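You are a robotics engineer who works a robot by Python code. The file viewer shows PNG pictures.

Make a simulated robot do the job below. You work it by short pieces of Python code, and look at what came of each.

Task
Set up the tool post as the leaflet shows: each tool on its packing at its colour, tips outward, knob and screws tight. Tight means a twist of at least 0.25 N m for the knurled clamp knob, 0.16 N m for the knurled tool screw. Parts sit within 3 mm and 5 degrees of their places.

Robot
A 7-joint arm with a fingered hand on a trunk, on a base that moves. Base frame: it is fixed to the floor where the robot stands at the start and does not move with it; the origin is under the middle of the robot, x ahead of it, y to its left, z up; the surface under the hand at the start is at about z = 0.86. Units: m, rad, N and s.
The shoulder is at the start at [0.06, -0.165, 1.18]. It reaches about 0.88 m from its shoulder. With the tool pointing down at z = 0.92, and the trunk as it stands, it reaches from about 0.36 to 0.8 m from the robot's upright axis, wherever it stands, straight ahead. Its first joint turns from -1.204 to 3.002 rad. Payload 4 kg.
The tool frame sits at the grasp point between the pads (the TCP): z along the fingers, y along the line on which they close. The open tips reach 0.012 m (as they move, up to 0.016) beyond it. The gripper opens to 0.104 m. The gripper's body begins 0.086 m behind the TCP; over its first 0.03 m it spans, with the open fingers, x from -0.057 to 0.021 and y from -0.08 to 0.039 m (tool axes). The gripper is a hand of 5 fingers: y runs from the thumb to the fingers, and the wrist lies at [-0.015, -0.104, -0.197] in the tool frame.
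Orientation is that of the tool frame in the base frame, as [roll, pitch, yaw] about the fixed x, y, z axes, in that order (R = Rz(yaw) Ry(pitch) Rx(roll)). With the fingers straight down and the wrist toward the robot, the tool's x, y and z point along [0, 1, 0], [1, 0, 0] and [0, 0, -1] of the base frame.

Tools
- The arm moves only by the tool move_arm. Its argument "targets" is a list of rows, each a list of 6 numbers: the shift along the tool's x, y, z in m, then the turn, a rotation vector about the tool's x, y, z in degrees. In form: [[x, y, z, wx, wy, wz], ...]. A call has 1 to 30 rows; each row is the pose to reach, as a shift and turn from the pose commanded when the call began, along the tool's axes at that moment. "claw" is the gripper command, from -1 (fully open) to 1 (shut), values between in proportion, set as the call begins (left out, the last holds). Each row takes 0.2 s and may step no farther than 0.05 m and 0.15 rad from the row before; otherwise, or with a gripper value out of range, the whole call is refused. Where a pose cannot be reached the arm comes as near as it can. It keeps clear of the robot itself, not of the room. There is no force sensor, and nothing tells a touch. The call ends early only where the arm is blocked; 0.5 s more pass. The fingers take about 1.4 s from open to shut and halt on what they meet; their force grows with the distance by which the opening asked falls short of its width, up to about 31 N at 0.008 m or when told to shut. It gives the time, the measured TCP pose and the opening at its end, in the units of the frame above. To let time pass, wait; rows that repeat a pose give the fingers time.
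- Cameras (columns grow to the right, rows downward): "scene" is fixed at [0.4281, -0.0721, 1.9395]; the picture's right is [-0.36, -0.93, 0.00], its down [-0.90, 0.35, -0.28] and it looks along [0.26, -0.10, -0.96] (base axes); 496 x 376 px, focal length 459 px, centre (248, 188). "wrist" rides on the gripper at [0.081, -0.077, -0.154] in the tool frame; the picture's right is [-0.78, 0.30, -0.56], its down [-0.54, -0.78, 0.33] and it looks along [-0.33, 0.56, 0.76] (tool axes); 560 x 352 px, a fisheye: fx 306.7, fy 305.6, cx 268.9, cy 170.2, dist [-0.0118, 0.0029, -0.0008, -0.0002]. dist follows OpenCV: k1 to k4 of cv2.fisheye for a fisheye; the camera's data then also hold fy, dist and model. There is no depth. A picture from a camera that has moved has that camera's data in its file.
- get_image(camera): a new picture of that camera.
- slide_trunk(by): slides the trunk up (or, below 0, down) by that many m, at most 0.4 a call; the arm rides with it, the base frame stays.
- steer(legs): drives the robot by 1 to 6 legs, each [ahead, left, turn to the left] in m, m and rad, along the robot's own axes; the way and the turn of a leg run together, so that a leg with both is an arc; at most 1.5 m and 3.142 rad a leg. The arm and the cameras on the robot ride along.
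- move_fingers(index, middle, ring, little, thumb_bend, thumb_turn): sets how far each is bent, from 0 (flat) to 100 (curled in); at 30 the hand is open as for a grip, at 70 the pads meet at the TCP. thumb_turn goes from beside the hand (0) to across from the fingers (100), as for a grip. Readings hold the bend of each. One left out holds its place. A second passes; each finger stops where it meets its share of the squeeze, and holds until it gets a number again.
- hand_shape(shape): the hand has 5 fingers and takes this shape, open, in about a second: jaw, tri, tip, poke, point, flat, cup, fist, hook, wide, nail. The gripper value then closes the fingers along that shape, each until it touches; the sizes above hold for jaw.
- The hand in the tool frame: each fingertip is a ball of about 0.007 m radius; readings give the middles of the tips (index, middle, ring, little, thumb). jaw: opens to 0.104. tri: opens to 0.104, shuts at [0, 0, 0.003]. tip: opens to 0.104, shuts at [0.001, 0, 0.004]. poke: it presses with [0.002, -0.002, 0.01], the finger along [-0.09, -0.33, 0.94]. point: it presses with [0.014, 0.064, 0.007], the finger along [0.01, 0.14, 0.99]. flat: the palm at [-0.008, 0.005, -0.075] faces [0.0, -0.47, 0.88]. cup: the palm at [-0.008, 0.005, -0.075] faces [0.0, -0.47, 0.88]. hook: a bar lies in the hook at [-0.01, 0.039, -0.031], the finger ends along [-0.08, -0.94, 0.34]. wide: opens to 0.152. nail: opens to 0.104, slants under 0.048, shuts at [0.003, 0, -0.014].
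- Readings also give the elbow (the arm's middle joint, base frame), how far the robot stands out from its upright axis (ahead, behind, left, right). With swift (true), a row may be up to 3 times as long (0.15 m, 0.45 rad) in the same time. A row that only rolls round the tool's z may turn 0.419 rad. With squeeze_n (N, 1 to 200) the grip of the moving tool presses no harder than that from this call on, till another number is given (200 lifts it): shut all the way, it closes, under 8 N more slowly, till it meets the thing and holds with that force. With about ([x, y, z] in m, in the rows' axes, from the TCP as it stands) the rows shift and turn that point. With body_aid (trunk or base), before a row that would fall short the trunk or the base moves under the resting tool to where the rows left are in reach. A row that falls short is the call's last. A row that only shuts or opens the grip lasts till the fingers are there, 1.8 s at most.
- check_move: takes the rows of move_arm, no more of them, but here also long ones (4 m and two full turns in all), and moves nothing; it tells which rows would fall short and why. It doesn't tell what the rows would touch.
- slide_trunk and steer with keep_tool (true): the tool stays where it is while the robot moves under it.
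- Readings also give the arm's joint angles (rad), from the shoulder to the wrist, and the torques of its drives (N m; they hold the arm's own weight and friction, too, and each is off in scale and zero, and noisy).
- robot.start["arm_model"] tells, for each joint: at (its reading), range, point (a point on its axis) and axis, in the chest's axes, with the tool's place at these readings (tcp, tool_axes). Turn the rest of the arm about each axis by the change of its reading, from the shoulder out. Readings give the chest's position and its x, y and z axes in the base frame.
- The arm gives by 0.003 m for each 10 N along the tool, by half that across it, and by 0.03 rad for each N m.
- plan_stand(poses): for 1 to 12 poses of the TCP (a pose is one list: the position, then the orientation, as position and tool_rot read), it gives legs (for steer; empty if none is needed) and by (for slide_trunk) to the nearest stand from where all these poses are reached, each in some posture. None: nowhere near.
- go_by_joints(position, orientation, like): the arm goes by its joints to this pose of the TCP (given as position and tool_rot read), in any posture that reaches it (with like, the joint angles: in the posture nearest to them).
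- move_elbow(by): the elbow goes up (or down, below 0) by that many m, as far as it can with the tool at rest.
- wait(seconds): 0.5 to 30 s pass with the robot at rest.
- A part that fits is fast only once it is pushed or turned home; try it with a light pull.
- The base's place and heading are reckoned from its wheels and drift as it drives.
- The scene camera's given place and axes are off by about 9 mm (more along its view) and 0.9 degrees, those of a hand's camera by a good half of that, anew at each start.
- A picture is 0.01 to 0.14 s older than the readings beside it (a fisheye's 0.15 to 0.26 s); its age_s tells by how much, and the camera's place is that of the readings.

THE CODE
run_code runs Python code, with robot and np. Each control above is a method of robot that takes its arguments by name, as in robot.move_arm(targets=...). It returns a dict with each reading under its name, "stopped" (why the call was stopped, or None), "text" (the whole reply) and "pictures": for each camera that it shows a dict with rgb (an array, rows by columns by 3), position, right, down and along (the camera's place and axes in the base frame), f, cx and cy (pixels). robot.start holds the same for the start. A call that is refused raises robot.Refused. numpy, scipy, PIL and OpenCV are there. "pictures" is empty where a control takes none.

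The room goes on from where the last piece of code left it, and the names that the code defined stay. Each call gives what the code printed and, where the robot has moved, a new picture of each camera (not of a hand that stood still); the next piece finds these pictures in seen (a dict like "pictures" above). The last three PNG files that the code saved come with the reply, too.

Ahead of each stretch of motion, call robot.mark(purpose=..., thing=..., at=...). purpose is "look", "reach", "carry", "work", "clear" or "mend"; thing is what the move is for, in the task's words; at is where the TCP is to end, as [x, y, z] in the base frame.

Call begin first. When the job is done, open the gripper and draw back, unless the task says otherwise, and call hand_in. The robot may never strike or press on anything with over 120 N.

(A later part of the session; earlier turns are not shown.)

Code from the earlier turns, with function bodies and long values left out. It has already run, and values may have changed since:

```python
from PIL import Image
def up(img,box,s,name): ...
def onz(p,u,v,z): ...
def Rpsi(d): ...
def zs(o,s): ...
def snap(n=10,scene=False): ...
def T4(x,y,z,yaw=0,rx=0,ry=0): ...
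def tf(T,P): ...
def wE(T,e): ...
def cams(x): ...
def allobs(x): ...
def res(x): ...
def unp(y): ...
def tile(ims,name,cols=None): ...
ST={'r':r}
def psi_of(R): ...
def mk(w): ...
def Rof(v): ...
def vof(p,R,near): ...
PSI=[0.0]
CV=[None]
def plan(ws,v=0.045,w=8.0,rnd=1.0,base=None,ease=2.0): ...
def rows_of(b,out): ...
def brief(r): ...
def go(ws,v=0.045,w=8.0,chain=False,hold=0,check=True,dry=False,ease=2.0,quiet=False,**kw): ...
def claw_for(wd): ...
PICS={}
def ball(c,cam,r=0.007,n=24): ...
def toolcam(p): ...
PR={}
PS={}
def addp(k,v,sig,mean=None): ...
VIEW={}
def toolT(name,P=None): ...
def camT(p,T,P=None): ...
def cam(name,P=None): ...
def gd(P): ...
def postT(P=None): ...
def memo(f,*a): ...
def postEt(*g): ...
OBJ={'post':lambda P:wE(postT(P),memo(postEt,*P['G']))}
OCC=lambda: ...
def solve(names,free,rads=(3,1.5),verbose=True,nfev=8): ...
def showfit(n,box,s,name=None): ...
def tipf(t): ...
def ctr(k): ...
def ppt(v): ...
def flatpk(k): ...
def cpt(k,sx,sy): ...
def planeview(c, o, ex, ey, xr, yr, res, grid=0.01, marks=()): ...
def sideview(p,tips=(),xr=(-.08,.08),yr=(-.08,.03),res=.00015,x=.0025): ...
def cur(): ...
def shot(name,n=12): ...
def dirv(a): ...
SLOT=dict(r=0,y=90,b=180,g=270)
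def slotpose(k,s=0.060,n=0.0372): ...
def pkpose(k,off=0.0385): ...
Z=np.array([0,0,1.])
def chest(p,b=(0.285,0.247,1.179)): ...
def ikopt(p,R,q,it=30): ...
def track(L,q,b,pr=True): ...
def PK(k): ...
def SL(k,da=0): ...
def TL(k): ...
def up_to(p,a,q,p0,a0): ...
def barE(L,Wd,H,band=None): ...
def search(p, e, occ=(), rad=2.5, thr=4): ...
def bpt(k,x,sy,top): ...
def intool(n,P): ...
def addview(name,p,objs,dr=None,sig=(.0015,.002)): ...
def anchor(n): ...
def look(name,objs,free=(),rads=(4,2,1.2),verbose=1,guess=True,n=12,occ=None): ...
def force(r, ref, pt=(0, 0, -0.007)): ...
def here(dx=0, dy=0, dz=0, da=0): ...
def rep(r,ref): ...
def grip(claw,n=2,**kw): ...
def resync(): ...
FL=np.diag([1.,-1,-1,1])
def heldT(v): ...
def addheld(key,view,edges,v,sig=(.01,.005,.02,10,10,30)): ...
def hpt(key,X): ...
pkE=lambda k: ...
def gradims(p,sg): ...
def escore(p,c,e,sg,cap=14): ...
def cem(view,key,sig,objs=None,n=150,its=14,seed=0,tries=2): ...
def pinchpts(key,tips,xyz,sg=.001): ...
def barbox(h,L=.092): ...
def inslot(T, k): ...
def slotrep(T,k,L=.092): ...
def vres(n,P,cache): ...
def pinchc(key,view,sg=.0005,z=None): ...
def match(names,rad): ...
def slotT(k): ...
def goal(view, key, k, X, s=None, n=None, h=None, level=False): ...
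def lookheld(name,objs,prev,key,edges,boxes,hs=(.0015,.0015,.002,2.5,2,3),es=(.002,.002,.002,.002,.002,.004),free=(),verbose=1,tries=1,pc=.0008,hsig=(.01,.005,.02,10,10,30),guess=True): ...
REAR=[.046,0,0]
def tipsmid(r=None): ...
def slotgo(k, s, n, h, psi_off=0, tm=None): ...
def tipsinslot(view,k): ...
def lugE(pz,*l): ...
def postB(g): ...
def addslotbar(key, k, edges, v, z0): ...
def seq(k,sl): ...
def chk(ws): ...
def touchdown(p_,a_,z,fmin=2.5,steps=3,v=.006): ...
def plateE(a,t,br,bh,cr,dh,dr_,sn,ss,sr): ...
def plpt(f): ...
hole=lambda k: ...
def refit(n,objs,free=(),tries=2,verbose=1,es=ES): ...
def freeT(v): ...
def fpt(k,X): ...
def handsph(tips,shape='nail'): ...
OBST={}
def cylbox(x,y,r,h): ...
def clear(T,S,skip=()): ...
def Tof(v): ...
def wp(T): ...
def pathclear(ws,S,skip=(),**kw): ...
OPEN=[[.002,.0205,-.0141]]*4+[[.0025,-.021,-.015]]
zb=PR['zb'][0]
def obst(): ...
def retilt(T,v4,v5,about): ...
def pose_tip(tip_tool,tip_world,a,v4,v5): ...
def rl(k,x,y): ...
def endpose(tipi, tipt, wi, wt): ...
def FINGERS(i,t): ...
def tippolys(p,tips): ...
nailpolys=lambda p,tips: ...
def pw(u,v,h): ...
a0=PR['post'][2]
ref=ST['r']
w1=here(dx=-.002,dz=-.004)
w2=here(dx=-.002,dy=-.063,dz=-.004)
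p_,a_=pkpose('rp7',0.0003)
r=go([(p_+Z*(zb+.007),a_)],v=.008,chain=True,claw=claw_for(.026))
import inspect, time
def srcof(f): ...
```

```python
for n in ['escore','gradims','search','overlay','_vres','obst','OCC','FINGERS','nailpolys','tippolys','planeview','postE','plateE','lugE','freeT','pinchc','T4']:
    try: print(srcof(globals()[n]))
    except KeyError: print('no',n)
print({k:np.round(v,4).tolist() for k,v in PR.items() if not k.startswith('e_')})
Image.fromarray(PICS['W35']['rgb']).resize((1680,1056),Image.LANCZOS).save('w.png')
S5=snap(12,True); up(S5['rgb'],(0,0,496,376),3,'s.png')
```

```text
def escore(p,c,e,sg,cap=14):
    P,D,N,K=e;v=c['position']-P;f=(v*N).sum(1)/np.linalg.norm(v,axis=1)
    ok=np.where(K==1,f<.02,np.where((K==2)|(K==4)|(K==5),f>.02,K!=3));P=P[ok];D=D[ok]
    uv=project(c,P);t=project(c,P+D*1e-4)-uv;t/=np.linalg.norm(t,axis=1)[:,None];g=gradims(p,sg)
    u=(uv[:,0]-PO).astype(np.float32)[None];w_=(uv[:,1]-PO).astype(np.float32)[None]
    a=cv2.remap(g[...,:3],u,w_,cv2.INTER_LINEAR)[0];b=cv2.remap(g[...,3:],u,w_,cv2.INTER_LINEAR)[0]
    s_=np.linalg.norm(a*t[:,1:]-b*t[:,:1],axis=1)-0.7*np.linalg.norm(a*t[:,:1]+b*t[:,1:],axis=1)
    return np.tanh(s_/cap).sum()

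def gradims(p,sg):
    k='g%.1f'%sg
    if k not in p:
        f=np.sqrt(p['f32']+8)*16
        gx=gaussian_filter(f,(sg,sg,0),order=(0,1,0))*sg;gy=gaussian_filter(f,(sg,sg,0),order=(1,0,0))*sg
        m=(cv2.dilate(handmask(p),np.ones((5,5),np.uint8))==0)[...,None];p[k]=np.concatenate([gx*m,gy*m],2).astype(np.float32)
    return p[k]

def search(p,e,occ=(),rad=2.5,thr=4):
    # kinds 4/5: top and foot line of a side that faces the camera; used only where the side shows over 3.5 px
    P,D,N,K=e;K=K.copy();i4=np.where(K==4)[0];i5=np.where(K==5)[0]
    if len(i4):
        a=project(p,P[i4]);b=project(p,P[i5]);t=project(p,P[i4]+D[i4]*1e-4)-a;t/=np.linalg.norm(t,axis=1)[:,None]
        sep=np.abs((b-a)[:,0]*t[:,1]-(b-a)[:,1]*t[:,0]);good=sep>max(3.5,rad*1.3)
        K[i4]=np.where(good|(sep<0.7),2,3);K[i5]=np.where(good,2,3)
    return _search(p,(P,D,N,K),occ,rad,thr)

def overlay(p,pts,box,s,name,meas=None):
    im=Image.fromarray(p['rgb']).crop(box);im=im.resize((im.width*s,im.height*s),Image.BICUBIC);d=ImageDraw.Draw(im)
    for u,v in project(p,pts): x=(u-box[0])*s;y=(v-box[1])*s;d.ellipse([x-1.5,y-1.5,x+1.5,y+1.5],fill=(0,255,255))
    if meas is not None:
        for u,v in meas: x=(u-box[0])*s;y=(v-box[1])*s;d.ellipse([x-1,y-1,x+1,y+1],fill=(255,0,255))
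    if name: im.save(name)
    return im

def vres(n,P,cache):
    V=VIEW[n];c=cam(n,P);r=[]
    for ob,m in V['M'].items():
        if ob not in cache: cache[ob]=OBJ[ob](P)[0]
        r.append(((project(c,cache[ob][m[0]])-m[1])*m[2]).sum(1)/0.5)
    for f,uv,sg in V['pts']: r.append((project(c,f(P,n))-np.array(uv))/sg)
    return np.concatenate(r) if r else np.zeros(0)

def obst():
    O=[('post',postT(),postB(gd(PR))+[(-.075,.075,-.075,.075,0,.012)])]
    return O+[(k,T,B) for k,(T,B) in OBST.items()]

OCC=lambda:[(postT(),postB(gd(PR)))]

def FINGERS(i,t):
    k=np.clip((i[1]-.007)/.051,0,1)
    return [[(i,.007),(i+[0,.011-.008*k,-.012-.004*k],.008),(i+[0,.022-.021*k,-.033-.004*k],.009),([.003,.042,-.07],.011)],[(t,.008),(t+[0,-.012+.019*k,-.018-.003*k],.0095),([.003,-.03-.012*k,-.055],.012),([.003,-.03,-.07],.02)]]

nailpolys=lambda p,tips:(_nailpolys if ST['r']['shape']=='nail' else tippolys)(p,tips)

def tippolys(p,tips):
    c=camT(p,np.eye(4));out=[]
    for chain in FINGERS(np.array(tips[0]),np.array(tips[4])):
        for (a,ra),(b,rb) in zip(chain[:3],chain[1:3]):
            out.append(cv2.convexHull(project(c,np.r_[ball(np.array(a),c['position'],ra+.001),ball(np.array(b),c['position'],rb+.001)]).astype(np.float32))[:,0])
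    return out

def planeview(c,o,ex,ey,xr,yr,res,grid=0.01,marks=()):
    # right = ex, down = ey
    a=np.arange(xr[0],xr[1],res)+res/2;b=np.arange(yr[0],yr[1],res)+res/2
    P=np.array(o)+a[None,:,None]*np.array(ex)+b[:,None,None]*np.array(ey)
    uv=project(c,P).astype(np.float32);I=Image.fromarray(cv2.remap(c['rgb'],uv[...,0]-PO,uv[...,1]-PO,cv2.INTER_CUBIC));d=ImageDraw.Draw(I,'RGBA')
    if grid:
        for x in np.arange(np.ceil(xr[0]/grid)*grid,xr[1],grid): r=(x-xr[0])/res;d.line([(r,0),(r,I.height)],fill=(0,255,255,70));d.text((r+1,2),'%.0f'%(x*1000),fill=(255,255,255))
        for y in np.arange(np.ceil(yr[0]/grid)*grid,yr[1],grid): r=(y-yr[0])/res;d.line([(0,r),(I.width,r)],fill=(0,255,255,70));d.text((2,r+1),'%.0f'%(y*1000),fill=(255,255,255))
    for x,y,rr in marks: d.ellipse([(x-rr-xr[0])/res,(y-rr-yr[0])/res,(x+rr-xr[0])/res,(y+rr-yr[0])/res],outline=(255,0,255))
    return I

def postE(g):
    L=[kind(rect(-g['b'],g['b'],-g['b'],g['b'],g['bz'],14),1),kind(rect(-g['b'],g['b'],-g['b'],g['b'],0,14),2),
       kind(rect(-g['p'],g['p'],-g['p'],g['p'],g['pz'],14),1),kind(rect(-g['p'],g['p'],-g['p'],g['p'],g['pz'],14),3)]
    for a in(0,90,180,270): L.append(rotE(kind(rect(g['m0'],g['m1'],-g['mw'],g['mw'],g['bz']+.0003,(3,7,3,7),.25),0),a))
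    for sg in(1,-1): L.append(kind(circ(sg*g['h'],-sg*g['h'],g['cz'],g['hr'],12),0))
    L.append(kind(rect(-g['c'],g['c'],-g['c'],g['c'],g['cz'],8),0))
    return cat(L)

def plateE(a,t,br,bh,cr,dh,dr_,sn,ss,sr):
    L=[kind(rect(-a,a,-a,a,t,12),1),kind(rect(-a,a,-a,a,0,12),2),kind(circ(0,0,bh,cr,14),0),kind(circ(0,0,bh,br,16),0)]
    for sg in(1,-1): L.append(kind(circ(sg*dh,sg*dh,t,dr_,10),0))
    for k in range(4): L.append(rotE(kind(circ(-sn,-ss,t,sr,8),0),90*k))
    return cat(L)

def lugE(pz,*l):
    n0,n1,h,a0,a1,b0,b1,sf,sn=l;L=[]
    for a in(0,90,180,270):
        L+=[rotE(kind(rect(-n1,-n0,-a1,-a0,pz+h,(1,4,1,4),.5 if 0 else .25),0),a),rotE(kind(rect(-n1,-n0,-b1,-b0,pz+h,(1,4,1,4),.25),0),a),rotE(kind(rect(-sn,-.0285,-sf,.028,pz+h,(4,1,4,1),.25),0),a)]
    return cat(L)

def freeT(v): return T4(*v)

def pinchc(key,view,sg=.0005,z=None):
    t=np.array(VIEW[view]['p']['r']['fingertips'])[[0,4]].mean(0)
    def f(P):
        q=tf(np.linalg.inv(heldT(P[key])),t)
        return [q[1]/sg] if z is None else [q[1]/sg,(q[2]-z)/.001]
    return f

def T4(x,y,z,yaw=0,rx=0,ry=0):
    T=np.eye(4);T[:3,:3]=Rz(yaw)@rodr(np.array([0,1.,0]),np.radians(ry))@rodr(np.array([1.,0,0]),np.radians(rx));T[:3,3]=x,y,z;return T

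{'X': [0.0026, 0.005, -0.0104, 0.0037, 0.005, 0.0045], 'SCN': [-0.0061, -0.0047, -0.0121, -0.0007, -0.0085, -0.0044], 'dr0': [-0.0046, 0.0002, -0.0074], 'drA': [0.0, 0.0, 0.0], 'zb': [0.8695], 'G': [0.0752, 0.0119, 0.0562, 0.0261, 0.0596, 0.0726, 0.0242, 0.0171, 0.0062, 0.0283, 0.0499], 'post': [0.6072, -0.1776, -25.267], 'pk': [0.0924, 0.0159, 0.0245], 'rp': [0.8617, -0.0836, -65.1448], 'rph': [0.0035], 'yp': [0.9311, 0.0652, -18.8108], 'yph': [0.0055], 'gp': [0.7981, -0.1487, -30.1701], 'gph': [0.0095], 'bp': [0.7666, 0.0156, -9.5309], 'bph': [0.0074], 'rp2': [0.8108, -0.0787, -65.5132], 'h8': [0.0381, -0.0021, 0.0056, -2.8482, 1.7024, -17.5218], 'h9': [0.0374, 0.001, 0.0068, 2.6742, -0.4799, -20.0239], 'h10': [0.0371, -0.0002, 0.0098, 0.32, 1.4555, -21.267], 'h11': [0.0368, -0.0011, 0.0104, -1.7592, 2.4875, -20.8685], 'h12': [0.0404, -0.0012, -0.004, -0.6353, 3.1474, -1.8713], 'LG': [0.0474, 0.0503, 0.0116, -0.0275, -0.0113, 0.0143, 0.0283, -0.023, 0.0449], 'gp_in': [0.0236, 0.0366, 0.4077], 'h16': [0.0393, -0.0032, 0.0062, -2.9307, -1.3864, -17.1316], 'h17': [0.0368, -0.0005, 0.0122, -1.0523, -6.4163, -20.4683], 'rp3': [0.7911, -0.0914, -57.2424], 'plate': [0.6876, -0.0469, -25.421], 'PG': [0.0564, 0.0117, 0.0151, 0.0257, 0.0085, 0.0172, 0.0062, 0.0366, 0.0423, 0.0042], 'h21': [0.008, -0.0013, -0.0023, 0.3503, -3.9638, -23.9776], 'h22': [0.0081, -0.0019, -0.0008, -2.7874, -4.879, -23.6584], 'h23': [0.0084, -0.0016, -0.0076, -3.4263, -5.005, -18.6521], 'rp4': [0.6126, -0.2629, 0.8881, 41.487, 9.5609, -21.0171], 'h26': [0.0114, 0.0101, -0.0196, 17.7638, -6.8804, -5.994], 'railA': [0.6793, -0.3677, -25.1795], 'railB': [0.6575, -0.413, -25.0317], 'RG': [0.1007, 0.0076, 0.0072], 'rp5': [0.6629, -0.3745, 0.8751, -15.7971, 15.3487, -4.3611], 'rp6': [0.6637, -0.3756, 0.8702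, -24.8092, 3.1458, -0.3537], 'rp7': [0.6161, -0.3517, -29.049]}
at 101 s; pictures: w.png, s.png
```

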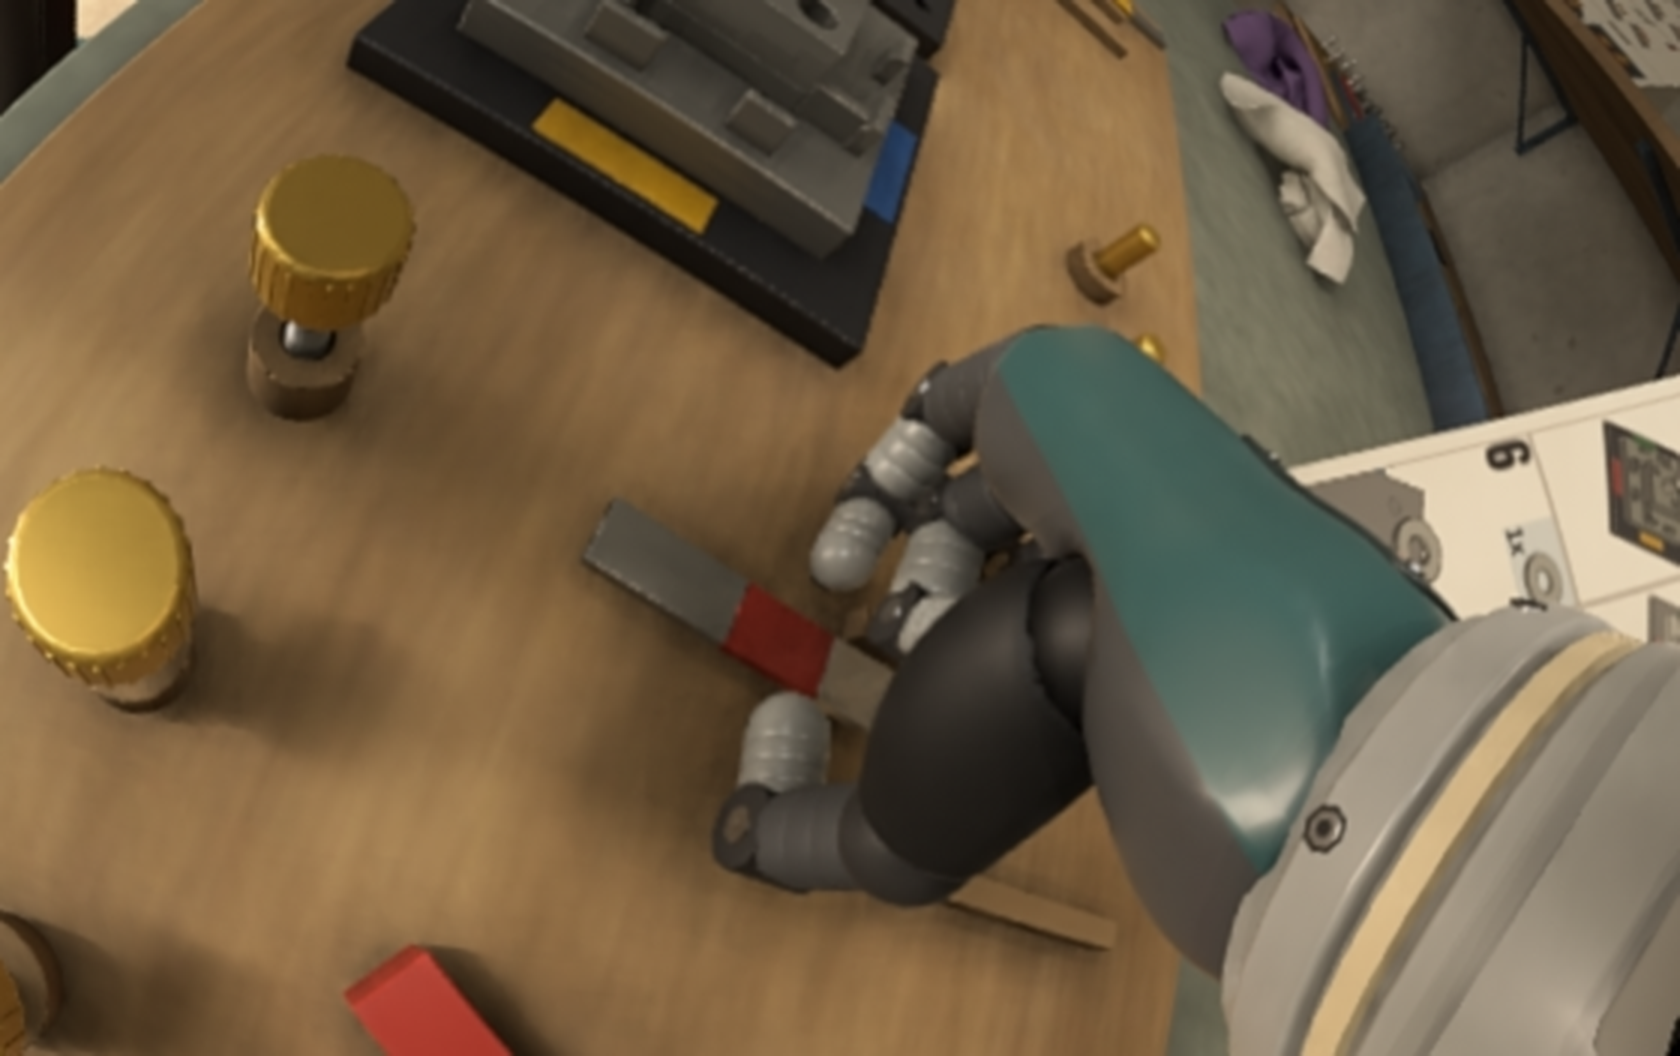

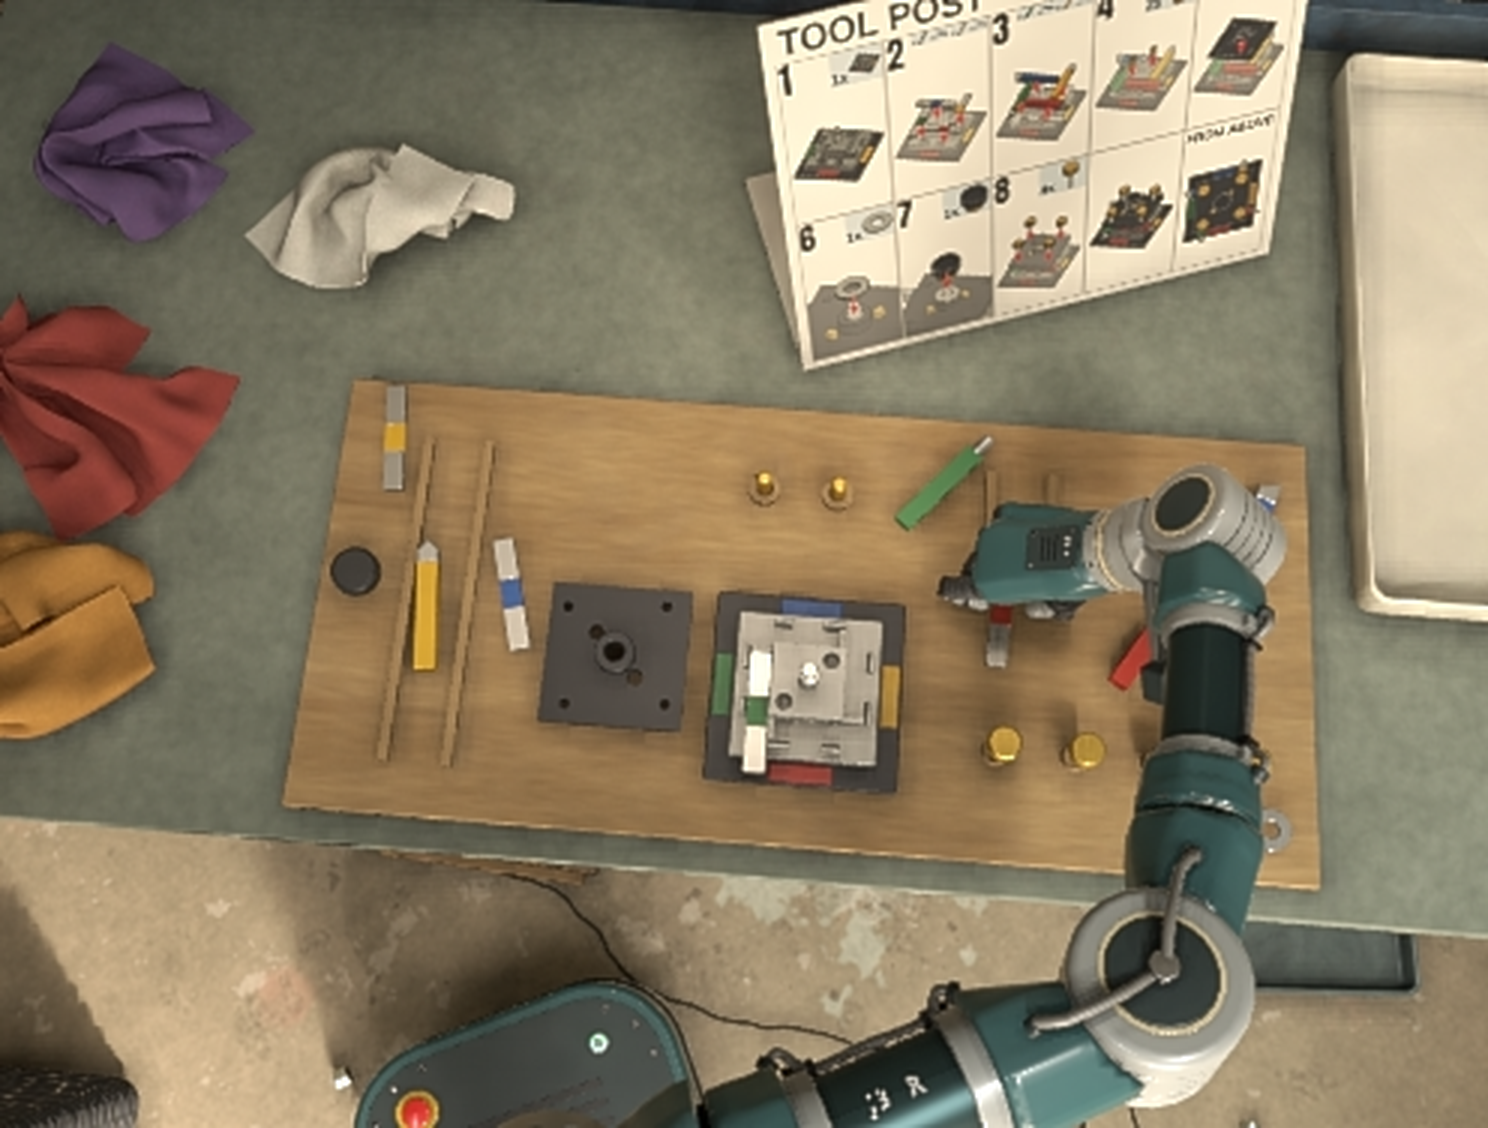

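```python
V=VIEW['W35'];print(V['objs'],V['pts'],PR['e_W35'].round(4))
z=zs((130,110),6)
c=cam('W35')
for nm,uv in dict(b1=(719,508),b2=(888,612),b3=(668,630),b4=(855,735),r1=(451,339),r2=(388,455)).items():
    X=onz(c,*z(*uv),zb+.0035);print(nm,(intool('W35',X)*1000).round(1))
PS['rp7']=(PR['rp7'].copy(),np.array([.01,.01,5.]))
print(cem('W35','rp7',(.004,.004,1.5),n=120,its=12,tries=2))
VIEW['W35']['objs']=['post','lugs','rp7']
solve(['W35'],['rp7'],(2,1.5,1.2))
print((intool('W35',np.r_[PR['rp7'][:2],zb])*1000).round(1), vof(toolT('W35')[:3,3],toolT('W35')[:3,:3],PSI[0]).round(4),CV[0].round(4))
showfit('W35',(100,0,330,260),5,'a.png')
```

```text
['post', 'rp7', 'railA'] [] [-0.0026 -0.0016 -0.0005 -0.0004 -0.0014 -0.0001]
b1 [14.9  9.7 -0.6]
b2 [-8.6  9.9 -0.8]
b3 [15.3 -6.  -0.6]
b4 [-9.5 -5.6 -0.8]
r1 [49.3  9.6 -0.4]
r2 [49.6 -5.5 -0.4]
(np.float64(22.581589076388372), array([  0.6136,  -0.3507, -29.0901]))
rp7 [  0.6136  -0.351  -30.0426] +- [0.0002 0.0003 0.4204]
e_W35 [-0.0029 -0.002  -0.0002 -0.0001 -0.0005 -0.0002] +- [0.0003 0.0003 0.0003 0.0015 0.0015 0.0012]
{'W35': (148, 0.21)} cost 45.2 5.6
[2.8 2.3 3.2] [ 0.6149 -0.3544  0.8727 60.8663  0.0165  0.4057] [ 0.6152 -0.354   0.8723 60.8576  0.0009  0.3516]
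at 101 s; pictures: a.png
```

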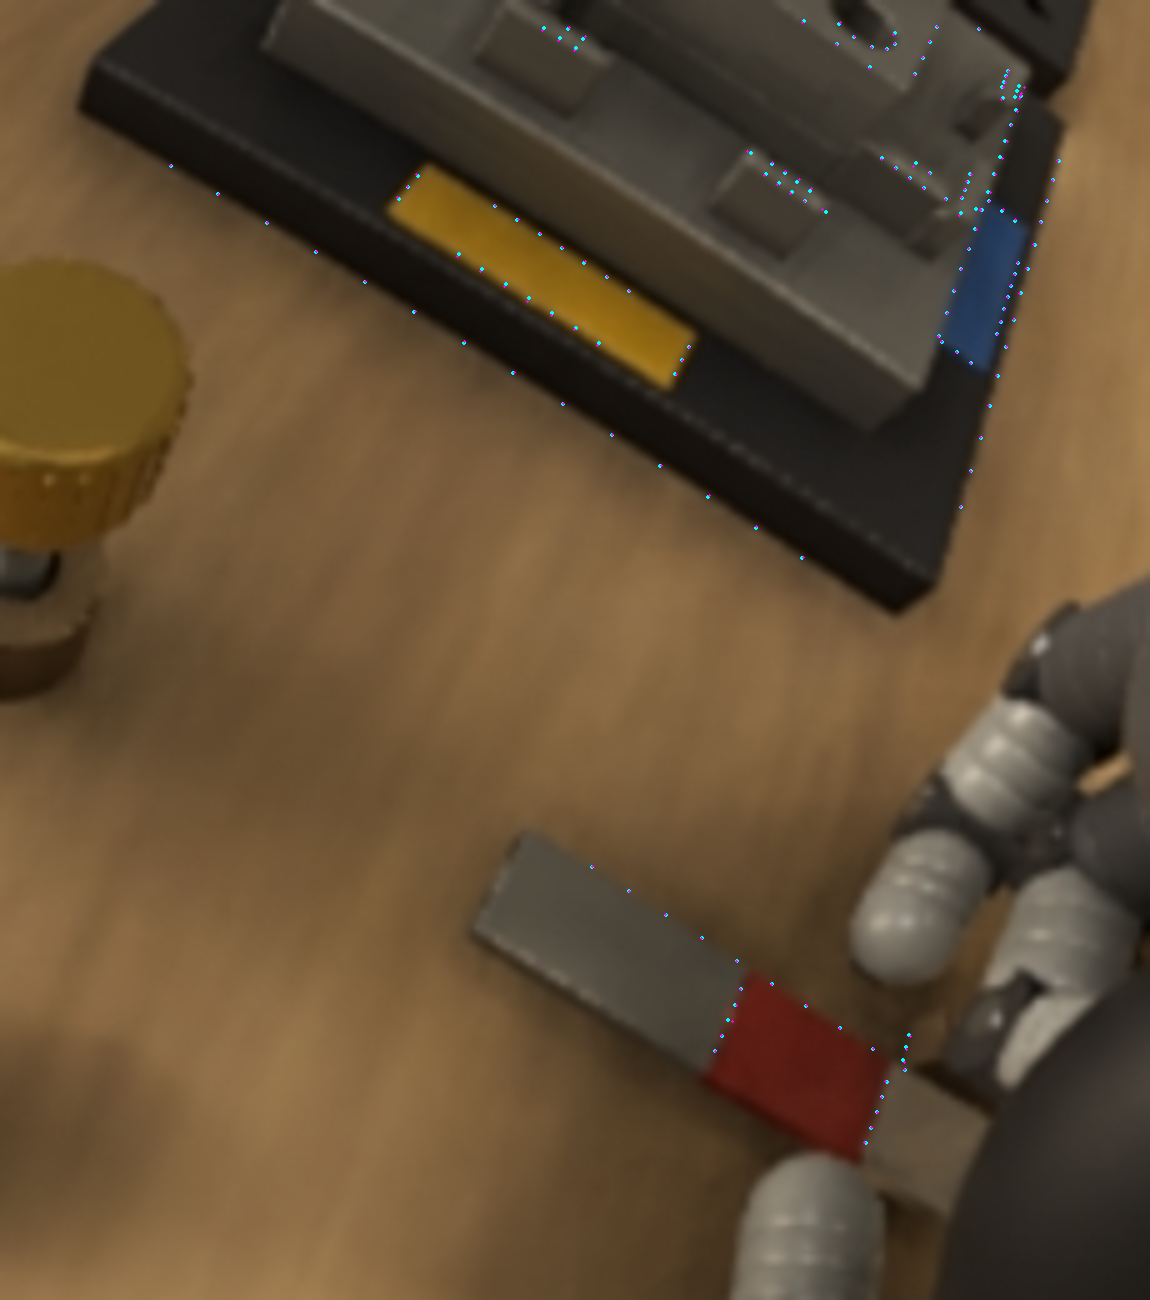

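```python
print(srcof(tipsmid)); print(tipsmid(), ST['r']['fingertips'])
anchor('W35')
a=PR['rp7'][2]+90+0.4
tm=tipsmid()
p=np.r_[PR['rp7'][:2],0]+(-0.0003)*dirv(a+90)-(Rpsi(a)@np.r_[tm[:2],0])
print(p,a)
robot.mark(purpose='reach',thing='red packing',at=[p[0],p[1],zb-.0075])
ref=ST['r']
r=go([(p+Z*(zb-.002),a),(p+Z*(zb-.0076),a)],v=.005,ease=1.2,quiet=True);rep(r,ref)
```

```text
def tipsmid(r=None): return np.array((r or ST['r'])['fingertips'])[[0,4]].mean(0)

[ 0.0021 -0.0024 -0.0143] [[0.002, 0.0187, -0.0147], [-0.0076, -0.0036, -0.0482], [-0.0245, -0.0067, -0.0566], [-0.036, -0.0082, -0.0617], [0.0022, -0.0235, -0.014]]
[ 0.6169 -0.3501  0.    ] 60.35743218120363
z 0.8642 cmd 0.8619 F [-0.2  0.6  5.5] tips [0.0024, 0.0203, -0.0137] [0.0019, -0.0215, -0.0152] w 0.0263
at 102 s; pictures: scene, wrist
```

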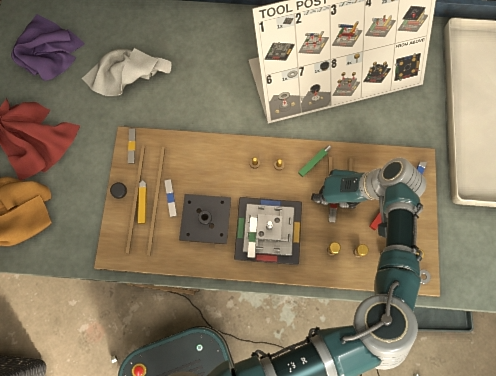

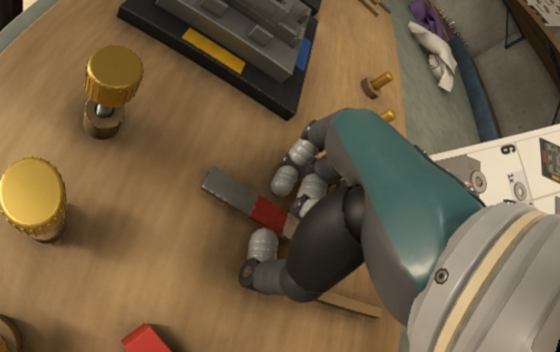

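```python
r=grip(1,2,squeeze_n=5);rep(r,ref)
look('W36',['post','rp7'],free=[],guess=True)
print((intool('W36',np.r_[PR['rp7'][:2],zb])*1000).round(1))
up(PICS['W36']['rgb'],(170,120,350,300),6,'a.png')
```

```text
t 103.2 pose [0.6192, -0.3471, 0.8643, 60.4009, -0.1485, 0.4011] w 0.0154 stopped None | err mm [2.3 3.  2.4] [ 0.04 -0.15  0.4 ]
   q [1.854, 1.62, -2.248, 1.052, 2.424, -1.351, -1.848] tau [3.59, -4.94, 3.94, -0.78, -0.36, 0.37, -0.18] tips [0.0034, 0.0131, -0.0143] [0.0016, -0.0159, -0.0146] chest z 1.1814
z 0.8643 cmd 0.8619 F [0.8 2.9 5.8] tips [0.0034, 0.0131, -0.0143] [0.0016, -0.0159, -0.0146] w 0.0154
e_W36 [-0.0021 -0.0023  0.0012 -0.0001  0.0006  0.0003] +- [0.0003 0.0002 0.0003 0.0017 0.0016 0.0011]
{'W36': (89, 0.12)} cost 23.7 5.0
[ 1.  -0.4 -5.6]
at 103 s; pictures: scene, wrist, a.png
```

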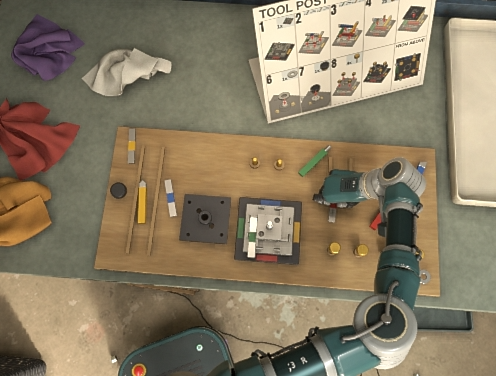

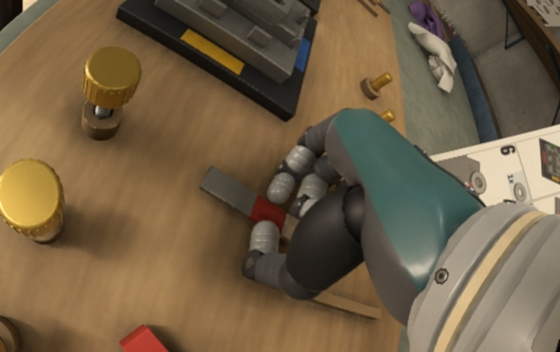

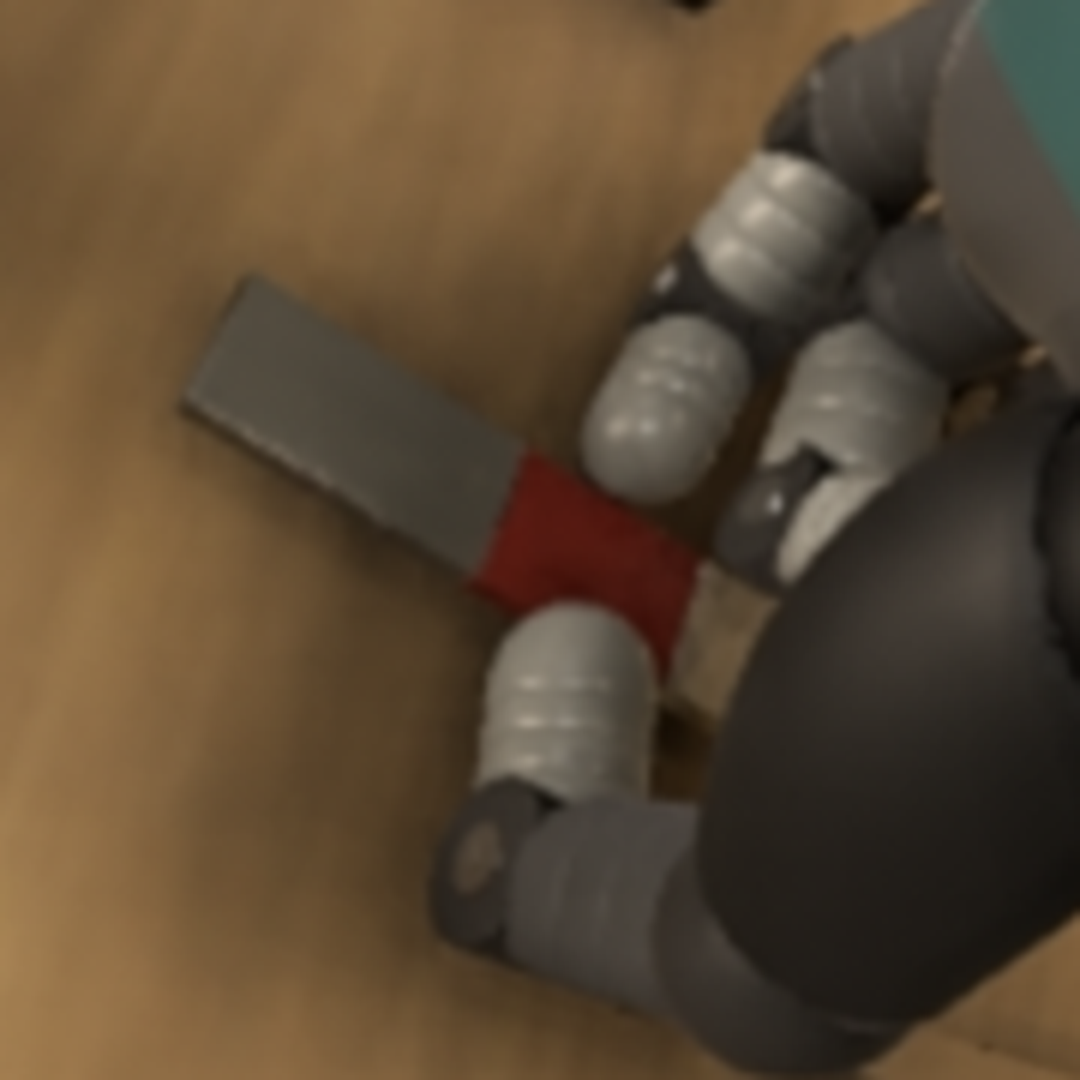

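```python
r=grip(1,2,squeeze_n=5);rep(r,ref)
robot.mark(purpose='carry',thing='red packing',at=list(slotpose('rp' if 'rp' in SLOT else list(SLOT)[0])[0][:2])+[zb+.035])
print(SLOT)
r=go([here(dz=.016)],v=.007,ease=1.0,quiet=True);rep(r,ref)
look('W37',['post'],guess=True)
tile([Image.fromarray(PICS[k]['rgb']).crop((170,120,350,300)).resize((810,810),Image.LANCZOS) for k in('W36','W37')],'a.png')
```

```text
t 104.1 pose [0.6174, -0.3491, 0.8645, 60.3439, -0.0913, 0.3438] w 0.0137 stopped None | err mm [0.5 1.  2.6] [-0.01 -0.09  0.34]
   q [1.854, 1.62, -2.248, 1.051, 2.423, -1.349, -1.85] tau [4.61, -4.82, 4.33, 0.68, 0.02, -0.02, -0.15] tips [0.0032, 0.013, -0.0145] [0.0029, -0.0148, -0.016] chest z 1.1814
z 0.8645 cmd 0.8619 F [0.7 0.1 5.3] tips [0.0032, 0.013, -0.0145] [0.0029, -0.0148, -0.016] w 0.0137
{'r': 0, 'y': 90, 'b': 180, 'g': 270}
z 0.8767 cmd 0.8779 F [ 0.5  0.6 -1.4] tips [0.0034, 0.0123, -0.0135] [0.0029, -0.0153, -0.0148] w 0.0115
e_W37 [-0.0025 -0.0022 -0.002   0.0008 -0.0012 -0.0009] +- [0.0003 0.0003 0.0004 0.0017 0.0016 0.0014]
{'W37': (90, 0.19)} cost 19.9 7.4
at 105 s; pictures: scene, wrist, a.png
```

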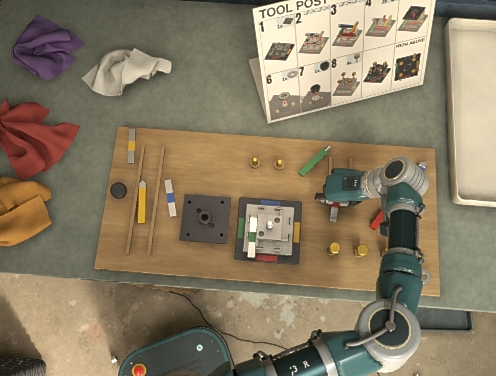

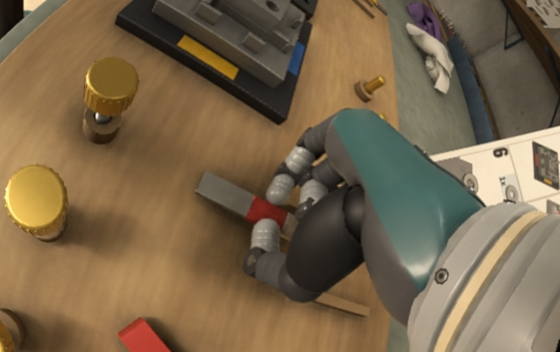

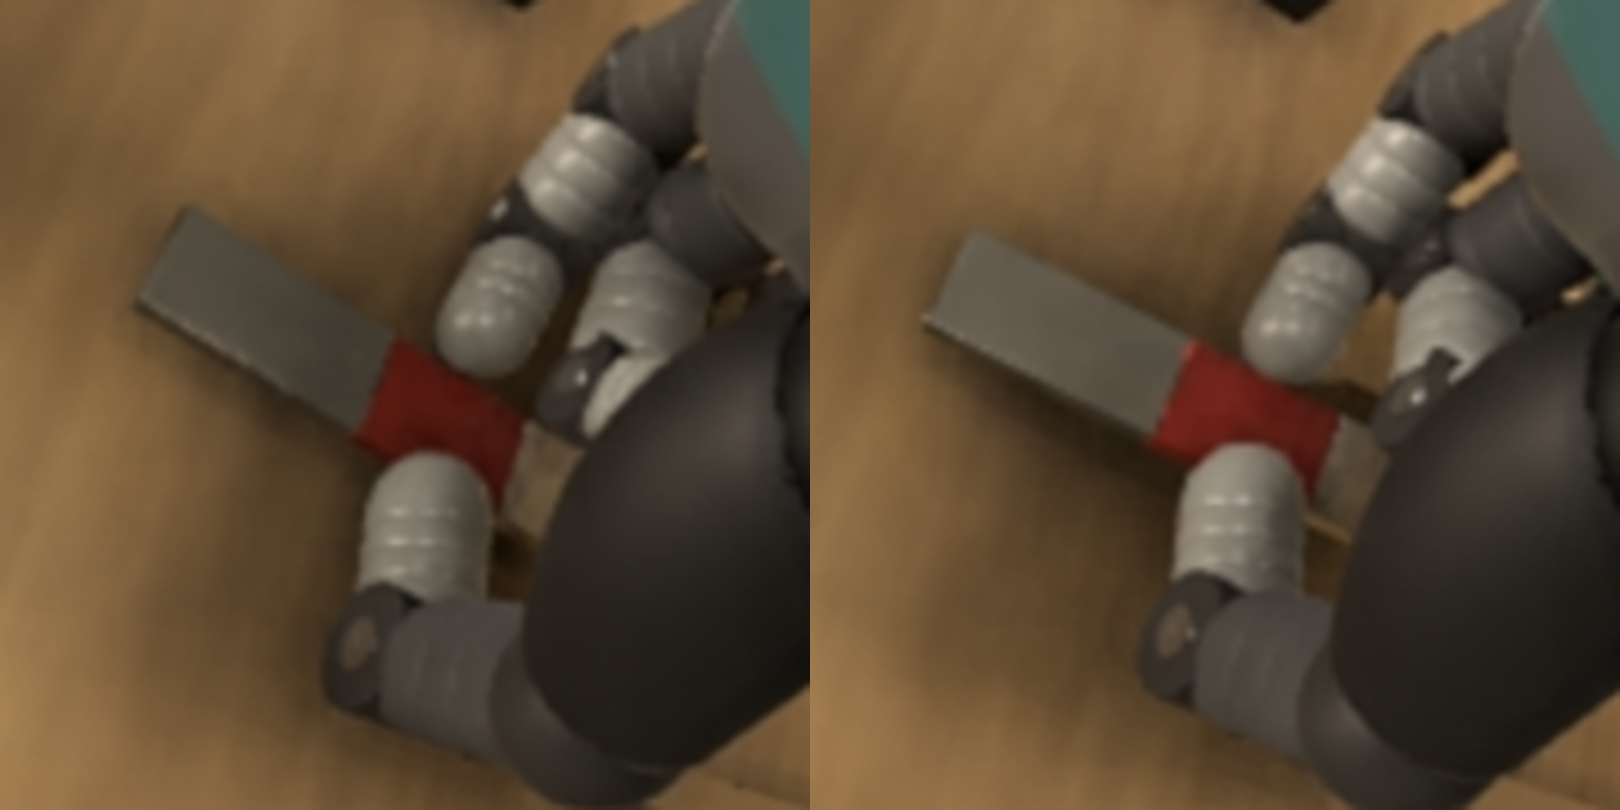

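```python
lookheld('W37',['post'],[.001,-.001,-.004,-3,0,3],'h37',pkE('rp'),barbox(.0035),hs=(.0015,.0015,.002,3,3,4),es=None,tries=2,guess=False)
print(PR['h37'].round(4),ST['r']['fingertips'], FL)
showfit('W37',(170,120,350,300),6,'a.png')
print(OBST.keys()); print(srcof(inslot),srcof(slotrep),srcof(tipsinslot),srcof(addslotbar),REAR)
```

```text
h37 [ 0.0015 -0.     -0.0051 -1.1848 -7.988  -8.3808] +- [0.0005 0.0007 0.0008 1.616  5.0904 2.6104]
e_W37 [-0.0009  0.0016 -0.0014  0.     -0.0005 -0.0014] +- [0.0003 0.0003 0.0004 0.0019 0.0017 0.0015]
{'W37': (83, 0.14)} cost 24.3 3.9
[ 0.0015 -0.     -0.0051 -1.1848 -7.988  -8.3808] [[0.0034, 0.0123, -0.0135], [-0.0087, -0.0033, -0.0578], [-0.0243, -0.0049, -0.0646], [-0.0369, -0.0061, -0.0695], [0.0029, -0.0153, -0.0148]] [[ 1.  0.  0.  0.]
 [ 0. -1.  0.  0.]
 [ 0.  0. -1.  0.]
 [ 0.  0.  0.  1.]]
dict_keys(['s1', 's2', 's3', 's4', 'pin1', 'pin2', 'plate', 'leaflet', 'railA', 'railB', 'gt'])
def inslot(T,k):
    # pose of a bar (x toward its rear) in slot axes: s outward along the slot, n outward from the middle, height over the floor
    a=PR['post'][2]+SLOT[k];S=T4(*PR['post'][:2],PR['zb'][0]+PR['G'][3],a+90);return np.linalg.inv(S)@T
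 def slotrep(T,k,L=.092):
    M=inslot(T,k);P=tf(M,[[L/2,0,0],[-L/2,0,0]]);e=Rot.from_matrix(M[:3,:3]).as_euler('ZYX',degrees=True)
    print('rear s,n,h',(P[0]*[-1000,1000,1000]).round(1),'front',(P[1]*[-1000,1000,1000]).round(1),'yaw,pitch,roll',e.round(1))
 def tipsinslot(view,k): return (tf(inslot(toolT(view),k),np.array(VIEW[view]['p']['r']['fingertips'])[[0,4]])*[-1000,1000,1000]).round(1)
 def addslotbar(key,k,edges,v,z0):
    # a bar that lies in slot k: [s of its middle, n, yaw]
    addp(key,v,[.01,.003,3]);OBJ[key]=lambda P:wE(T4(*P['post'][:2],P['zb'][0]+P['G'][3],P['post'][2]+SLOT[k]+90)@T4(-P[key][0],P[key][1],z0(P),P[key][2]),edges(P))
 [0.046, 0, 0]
at 105 s; pictures: a.png
```

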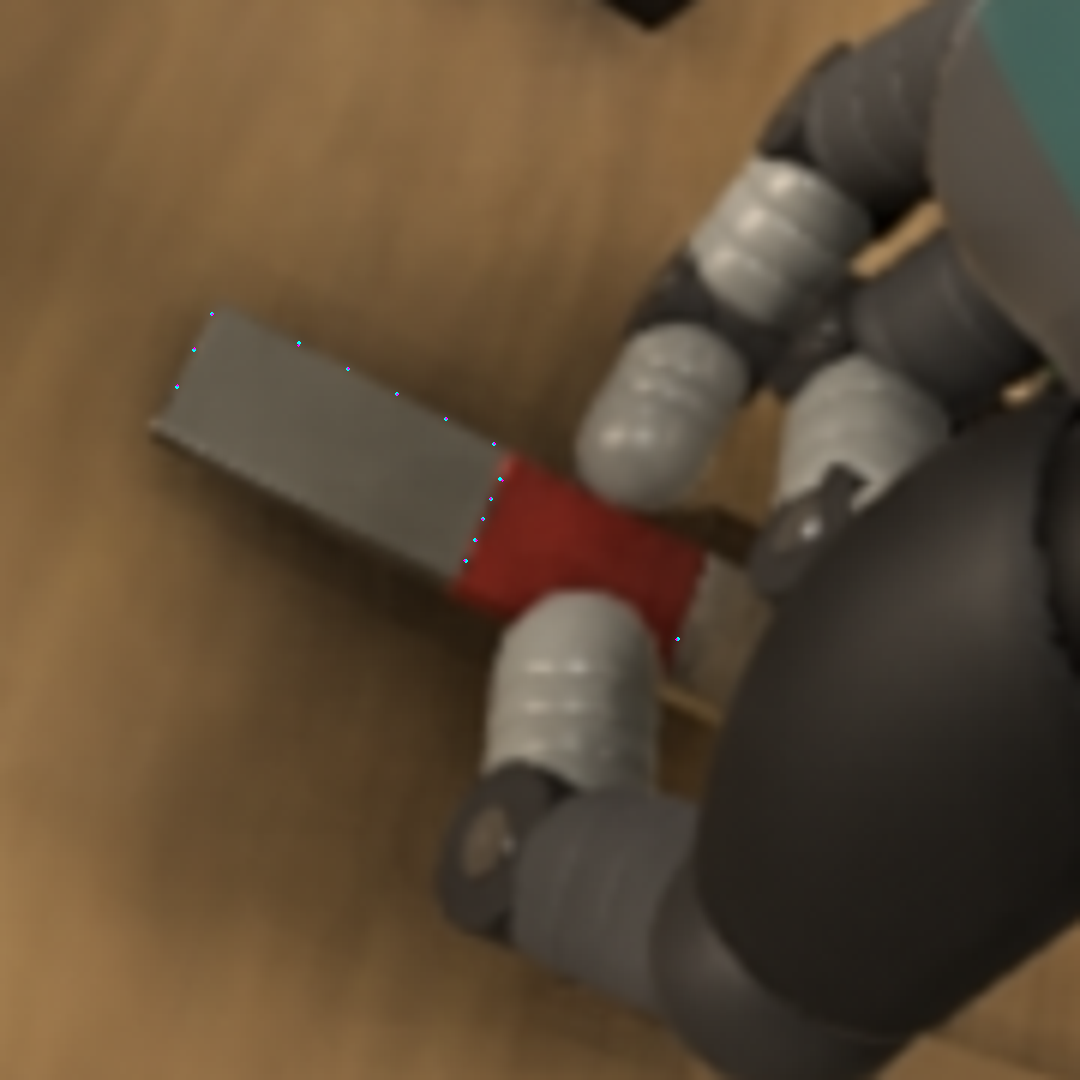

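```python
r=go([here(dz=.009)],v=.005,ease=1.0,hold=1,quiet=True);rep(r,ref)
lookheld('W38',['post'],'h37','h38',pkE('rp'),barbox(.0035),hs=(.001,.001,.002,2,3,4),es=(.002,.002,.002,.002,.002,.002),tries=2,guess=False)
print(r['t'],PR['h38'].round(4))
tile([Image.fromarray(PICS[k]['rgb']).crop((170,120,350,300)).resize((810,810),Image.LANCZOS) for k in('W37','W38')],'a.png')
```

```text
z 0.886 cmd 0.8869 F [-0.1 -0.2 -0.4] tips [0.0034, 0.0123, -0.0135] [0.0029, -0.0153, -0.0148] w 0.0117
h38 [  0.0016  -0.0014  -0.006    0.7438  -2.0489 -13.5144] +- [0.0003 0.0007 0.0015 1.67   5.6876 3.3668]
e_W38 [-0.0034 -0.0021  0.0004  0.0004 -0.0004 -0.    ] +- [0.0003 0.0002 0.0003 0.0017 0.0015 0.0014]
{'W38': (119, 0.11)} cost 23.5 7.6
106.2 [  0.0016  -0.0014  -0.006    0.7438  -2.0489 -13.5144]
at 106 s; pictures: scene, wrist, a.png
```

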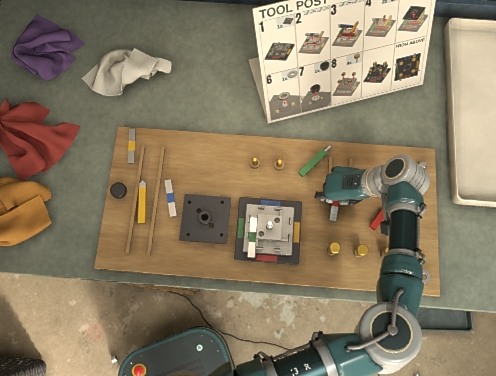

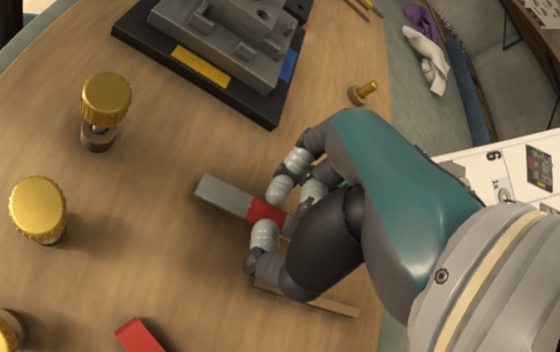

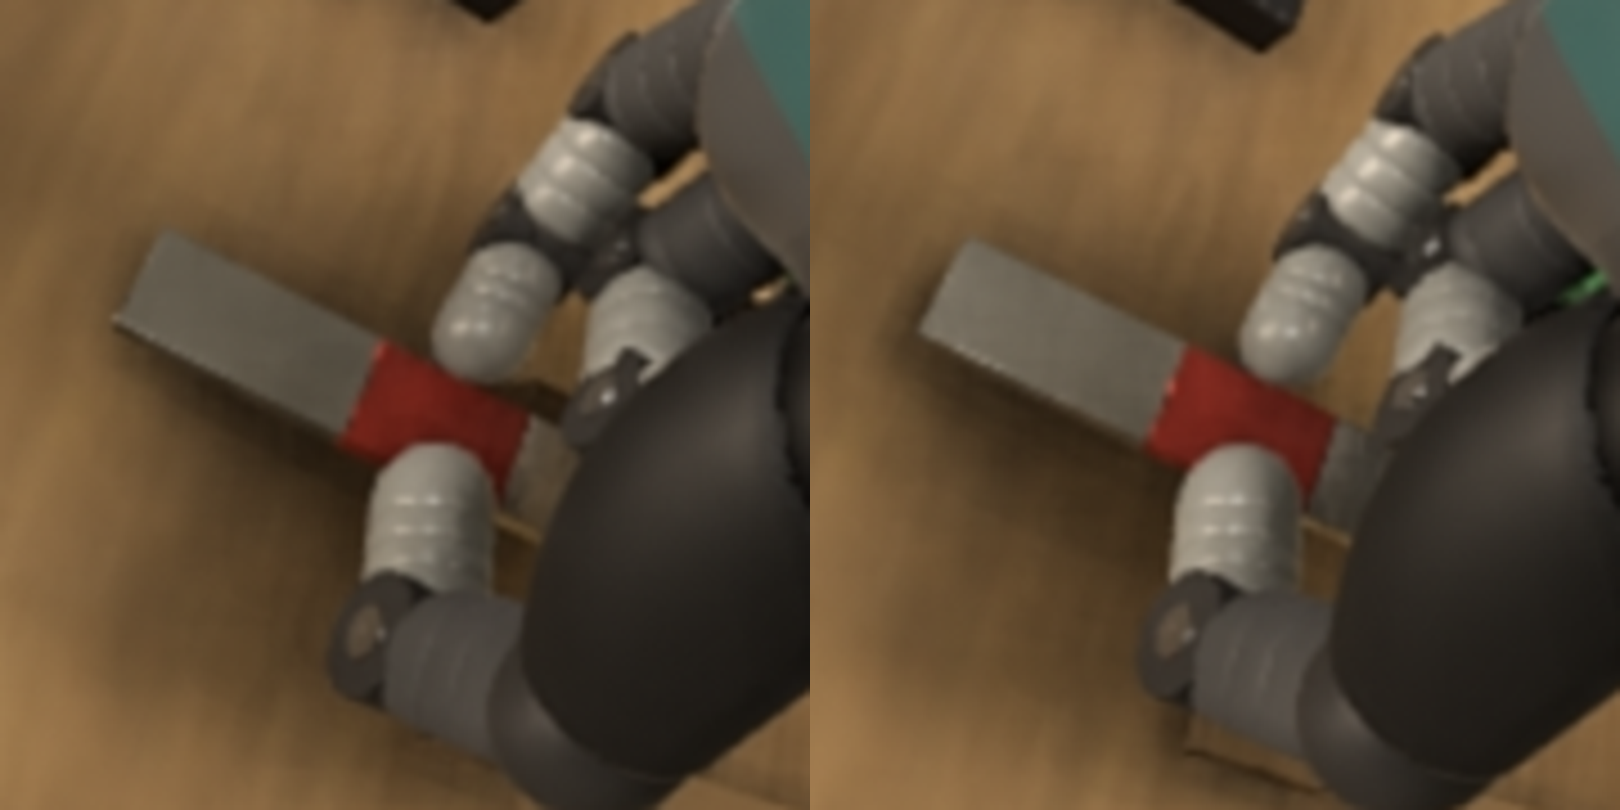

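```python
def barsph(key,L=.092,W=.016,H=.0035):
    Hh=heldT(PR[key]);P=[[x,y,z_] for x in np.linspace(-L/2,L/2,13) for y in(-W/2,W/2) for z_ in(0,H)]
    return np.c_[tf(Hh,P),np.zeros(len(P))]
PR['h38'][3:]=[0,-2,-13]
S=np.r_[handsph(ST['r']['fingertips']),barsph('h38')]
anchor('W38')
g1=goal('W38','h38','r',REAR,s=-.003,n=.0425,h=.0175)
print(g1,CV[0])
hz=g1[0][2]
v1=(np.r_[CV[0][:2]+[-.004,.006],hz-.004],CV[0][3]-3,0,0)
v2=(np.r_[pw(-28,-85,0)[:2],hz+.004],-8,0,0)
ws=[v1,v2,g1]
pathclear(ws,S); pathclear(ws,S[-52:])
go(ws,v=.032,w=8.4,dry=True)
print(clear(Tof(g1),S)[:3])
```

```text
(array([ 0.5515, -0.1993,  0.9174]), np.float64(-25.33107751551379), np.float64(0.28913956677401753), np.float64(-0.06440482131808002)) [ 0.6145 -0.3526  0.8859 60.3914  0.2891 -0.0644]
{'post': (np.float64(4.9), 0.87, 125), 'board': (np.float64(12.7), 0.0, 135), 's1': (np.float64(17.6), 0.55, 19), 'railA': (np.float64(20.6), 0.0, 101)}
{'post': (np.float64(4.9), 0.87, 40), 'board': (np.float64(12.7), 0.0, 50), 'railA': (np.float64(20.6), 0.0, 16), 's1': (np.float64(21.7), 0.75, 2)}
13 rows; every row is in reach
[(np.float64(0.00622377934173823), 'post', 121), (np.float64(0.043334823169263736), 'board', 135), (np.float64(0.05158602967921584), 's1', 85)]
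at 106 s; pictures: scene, wrist
```

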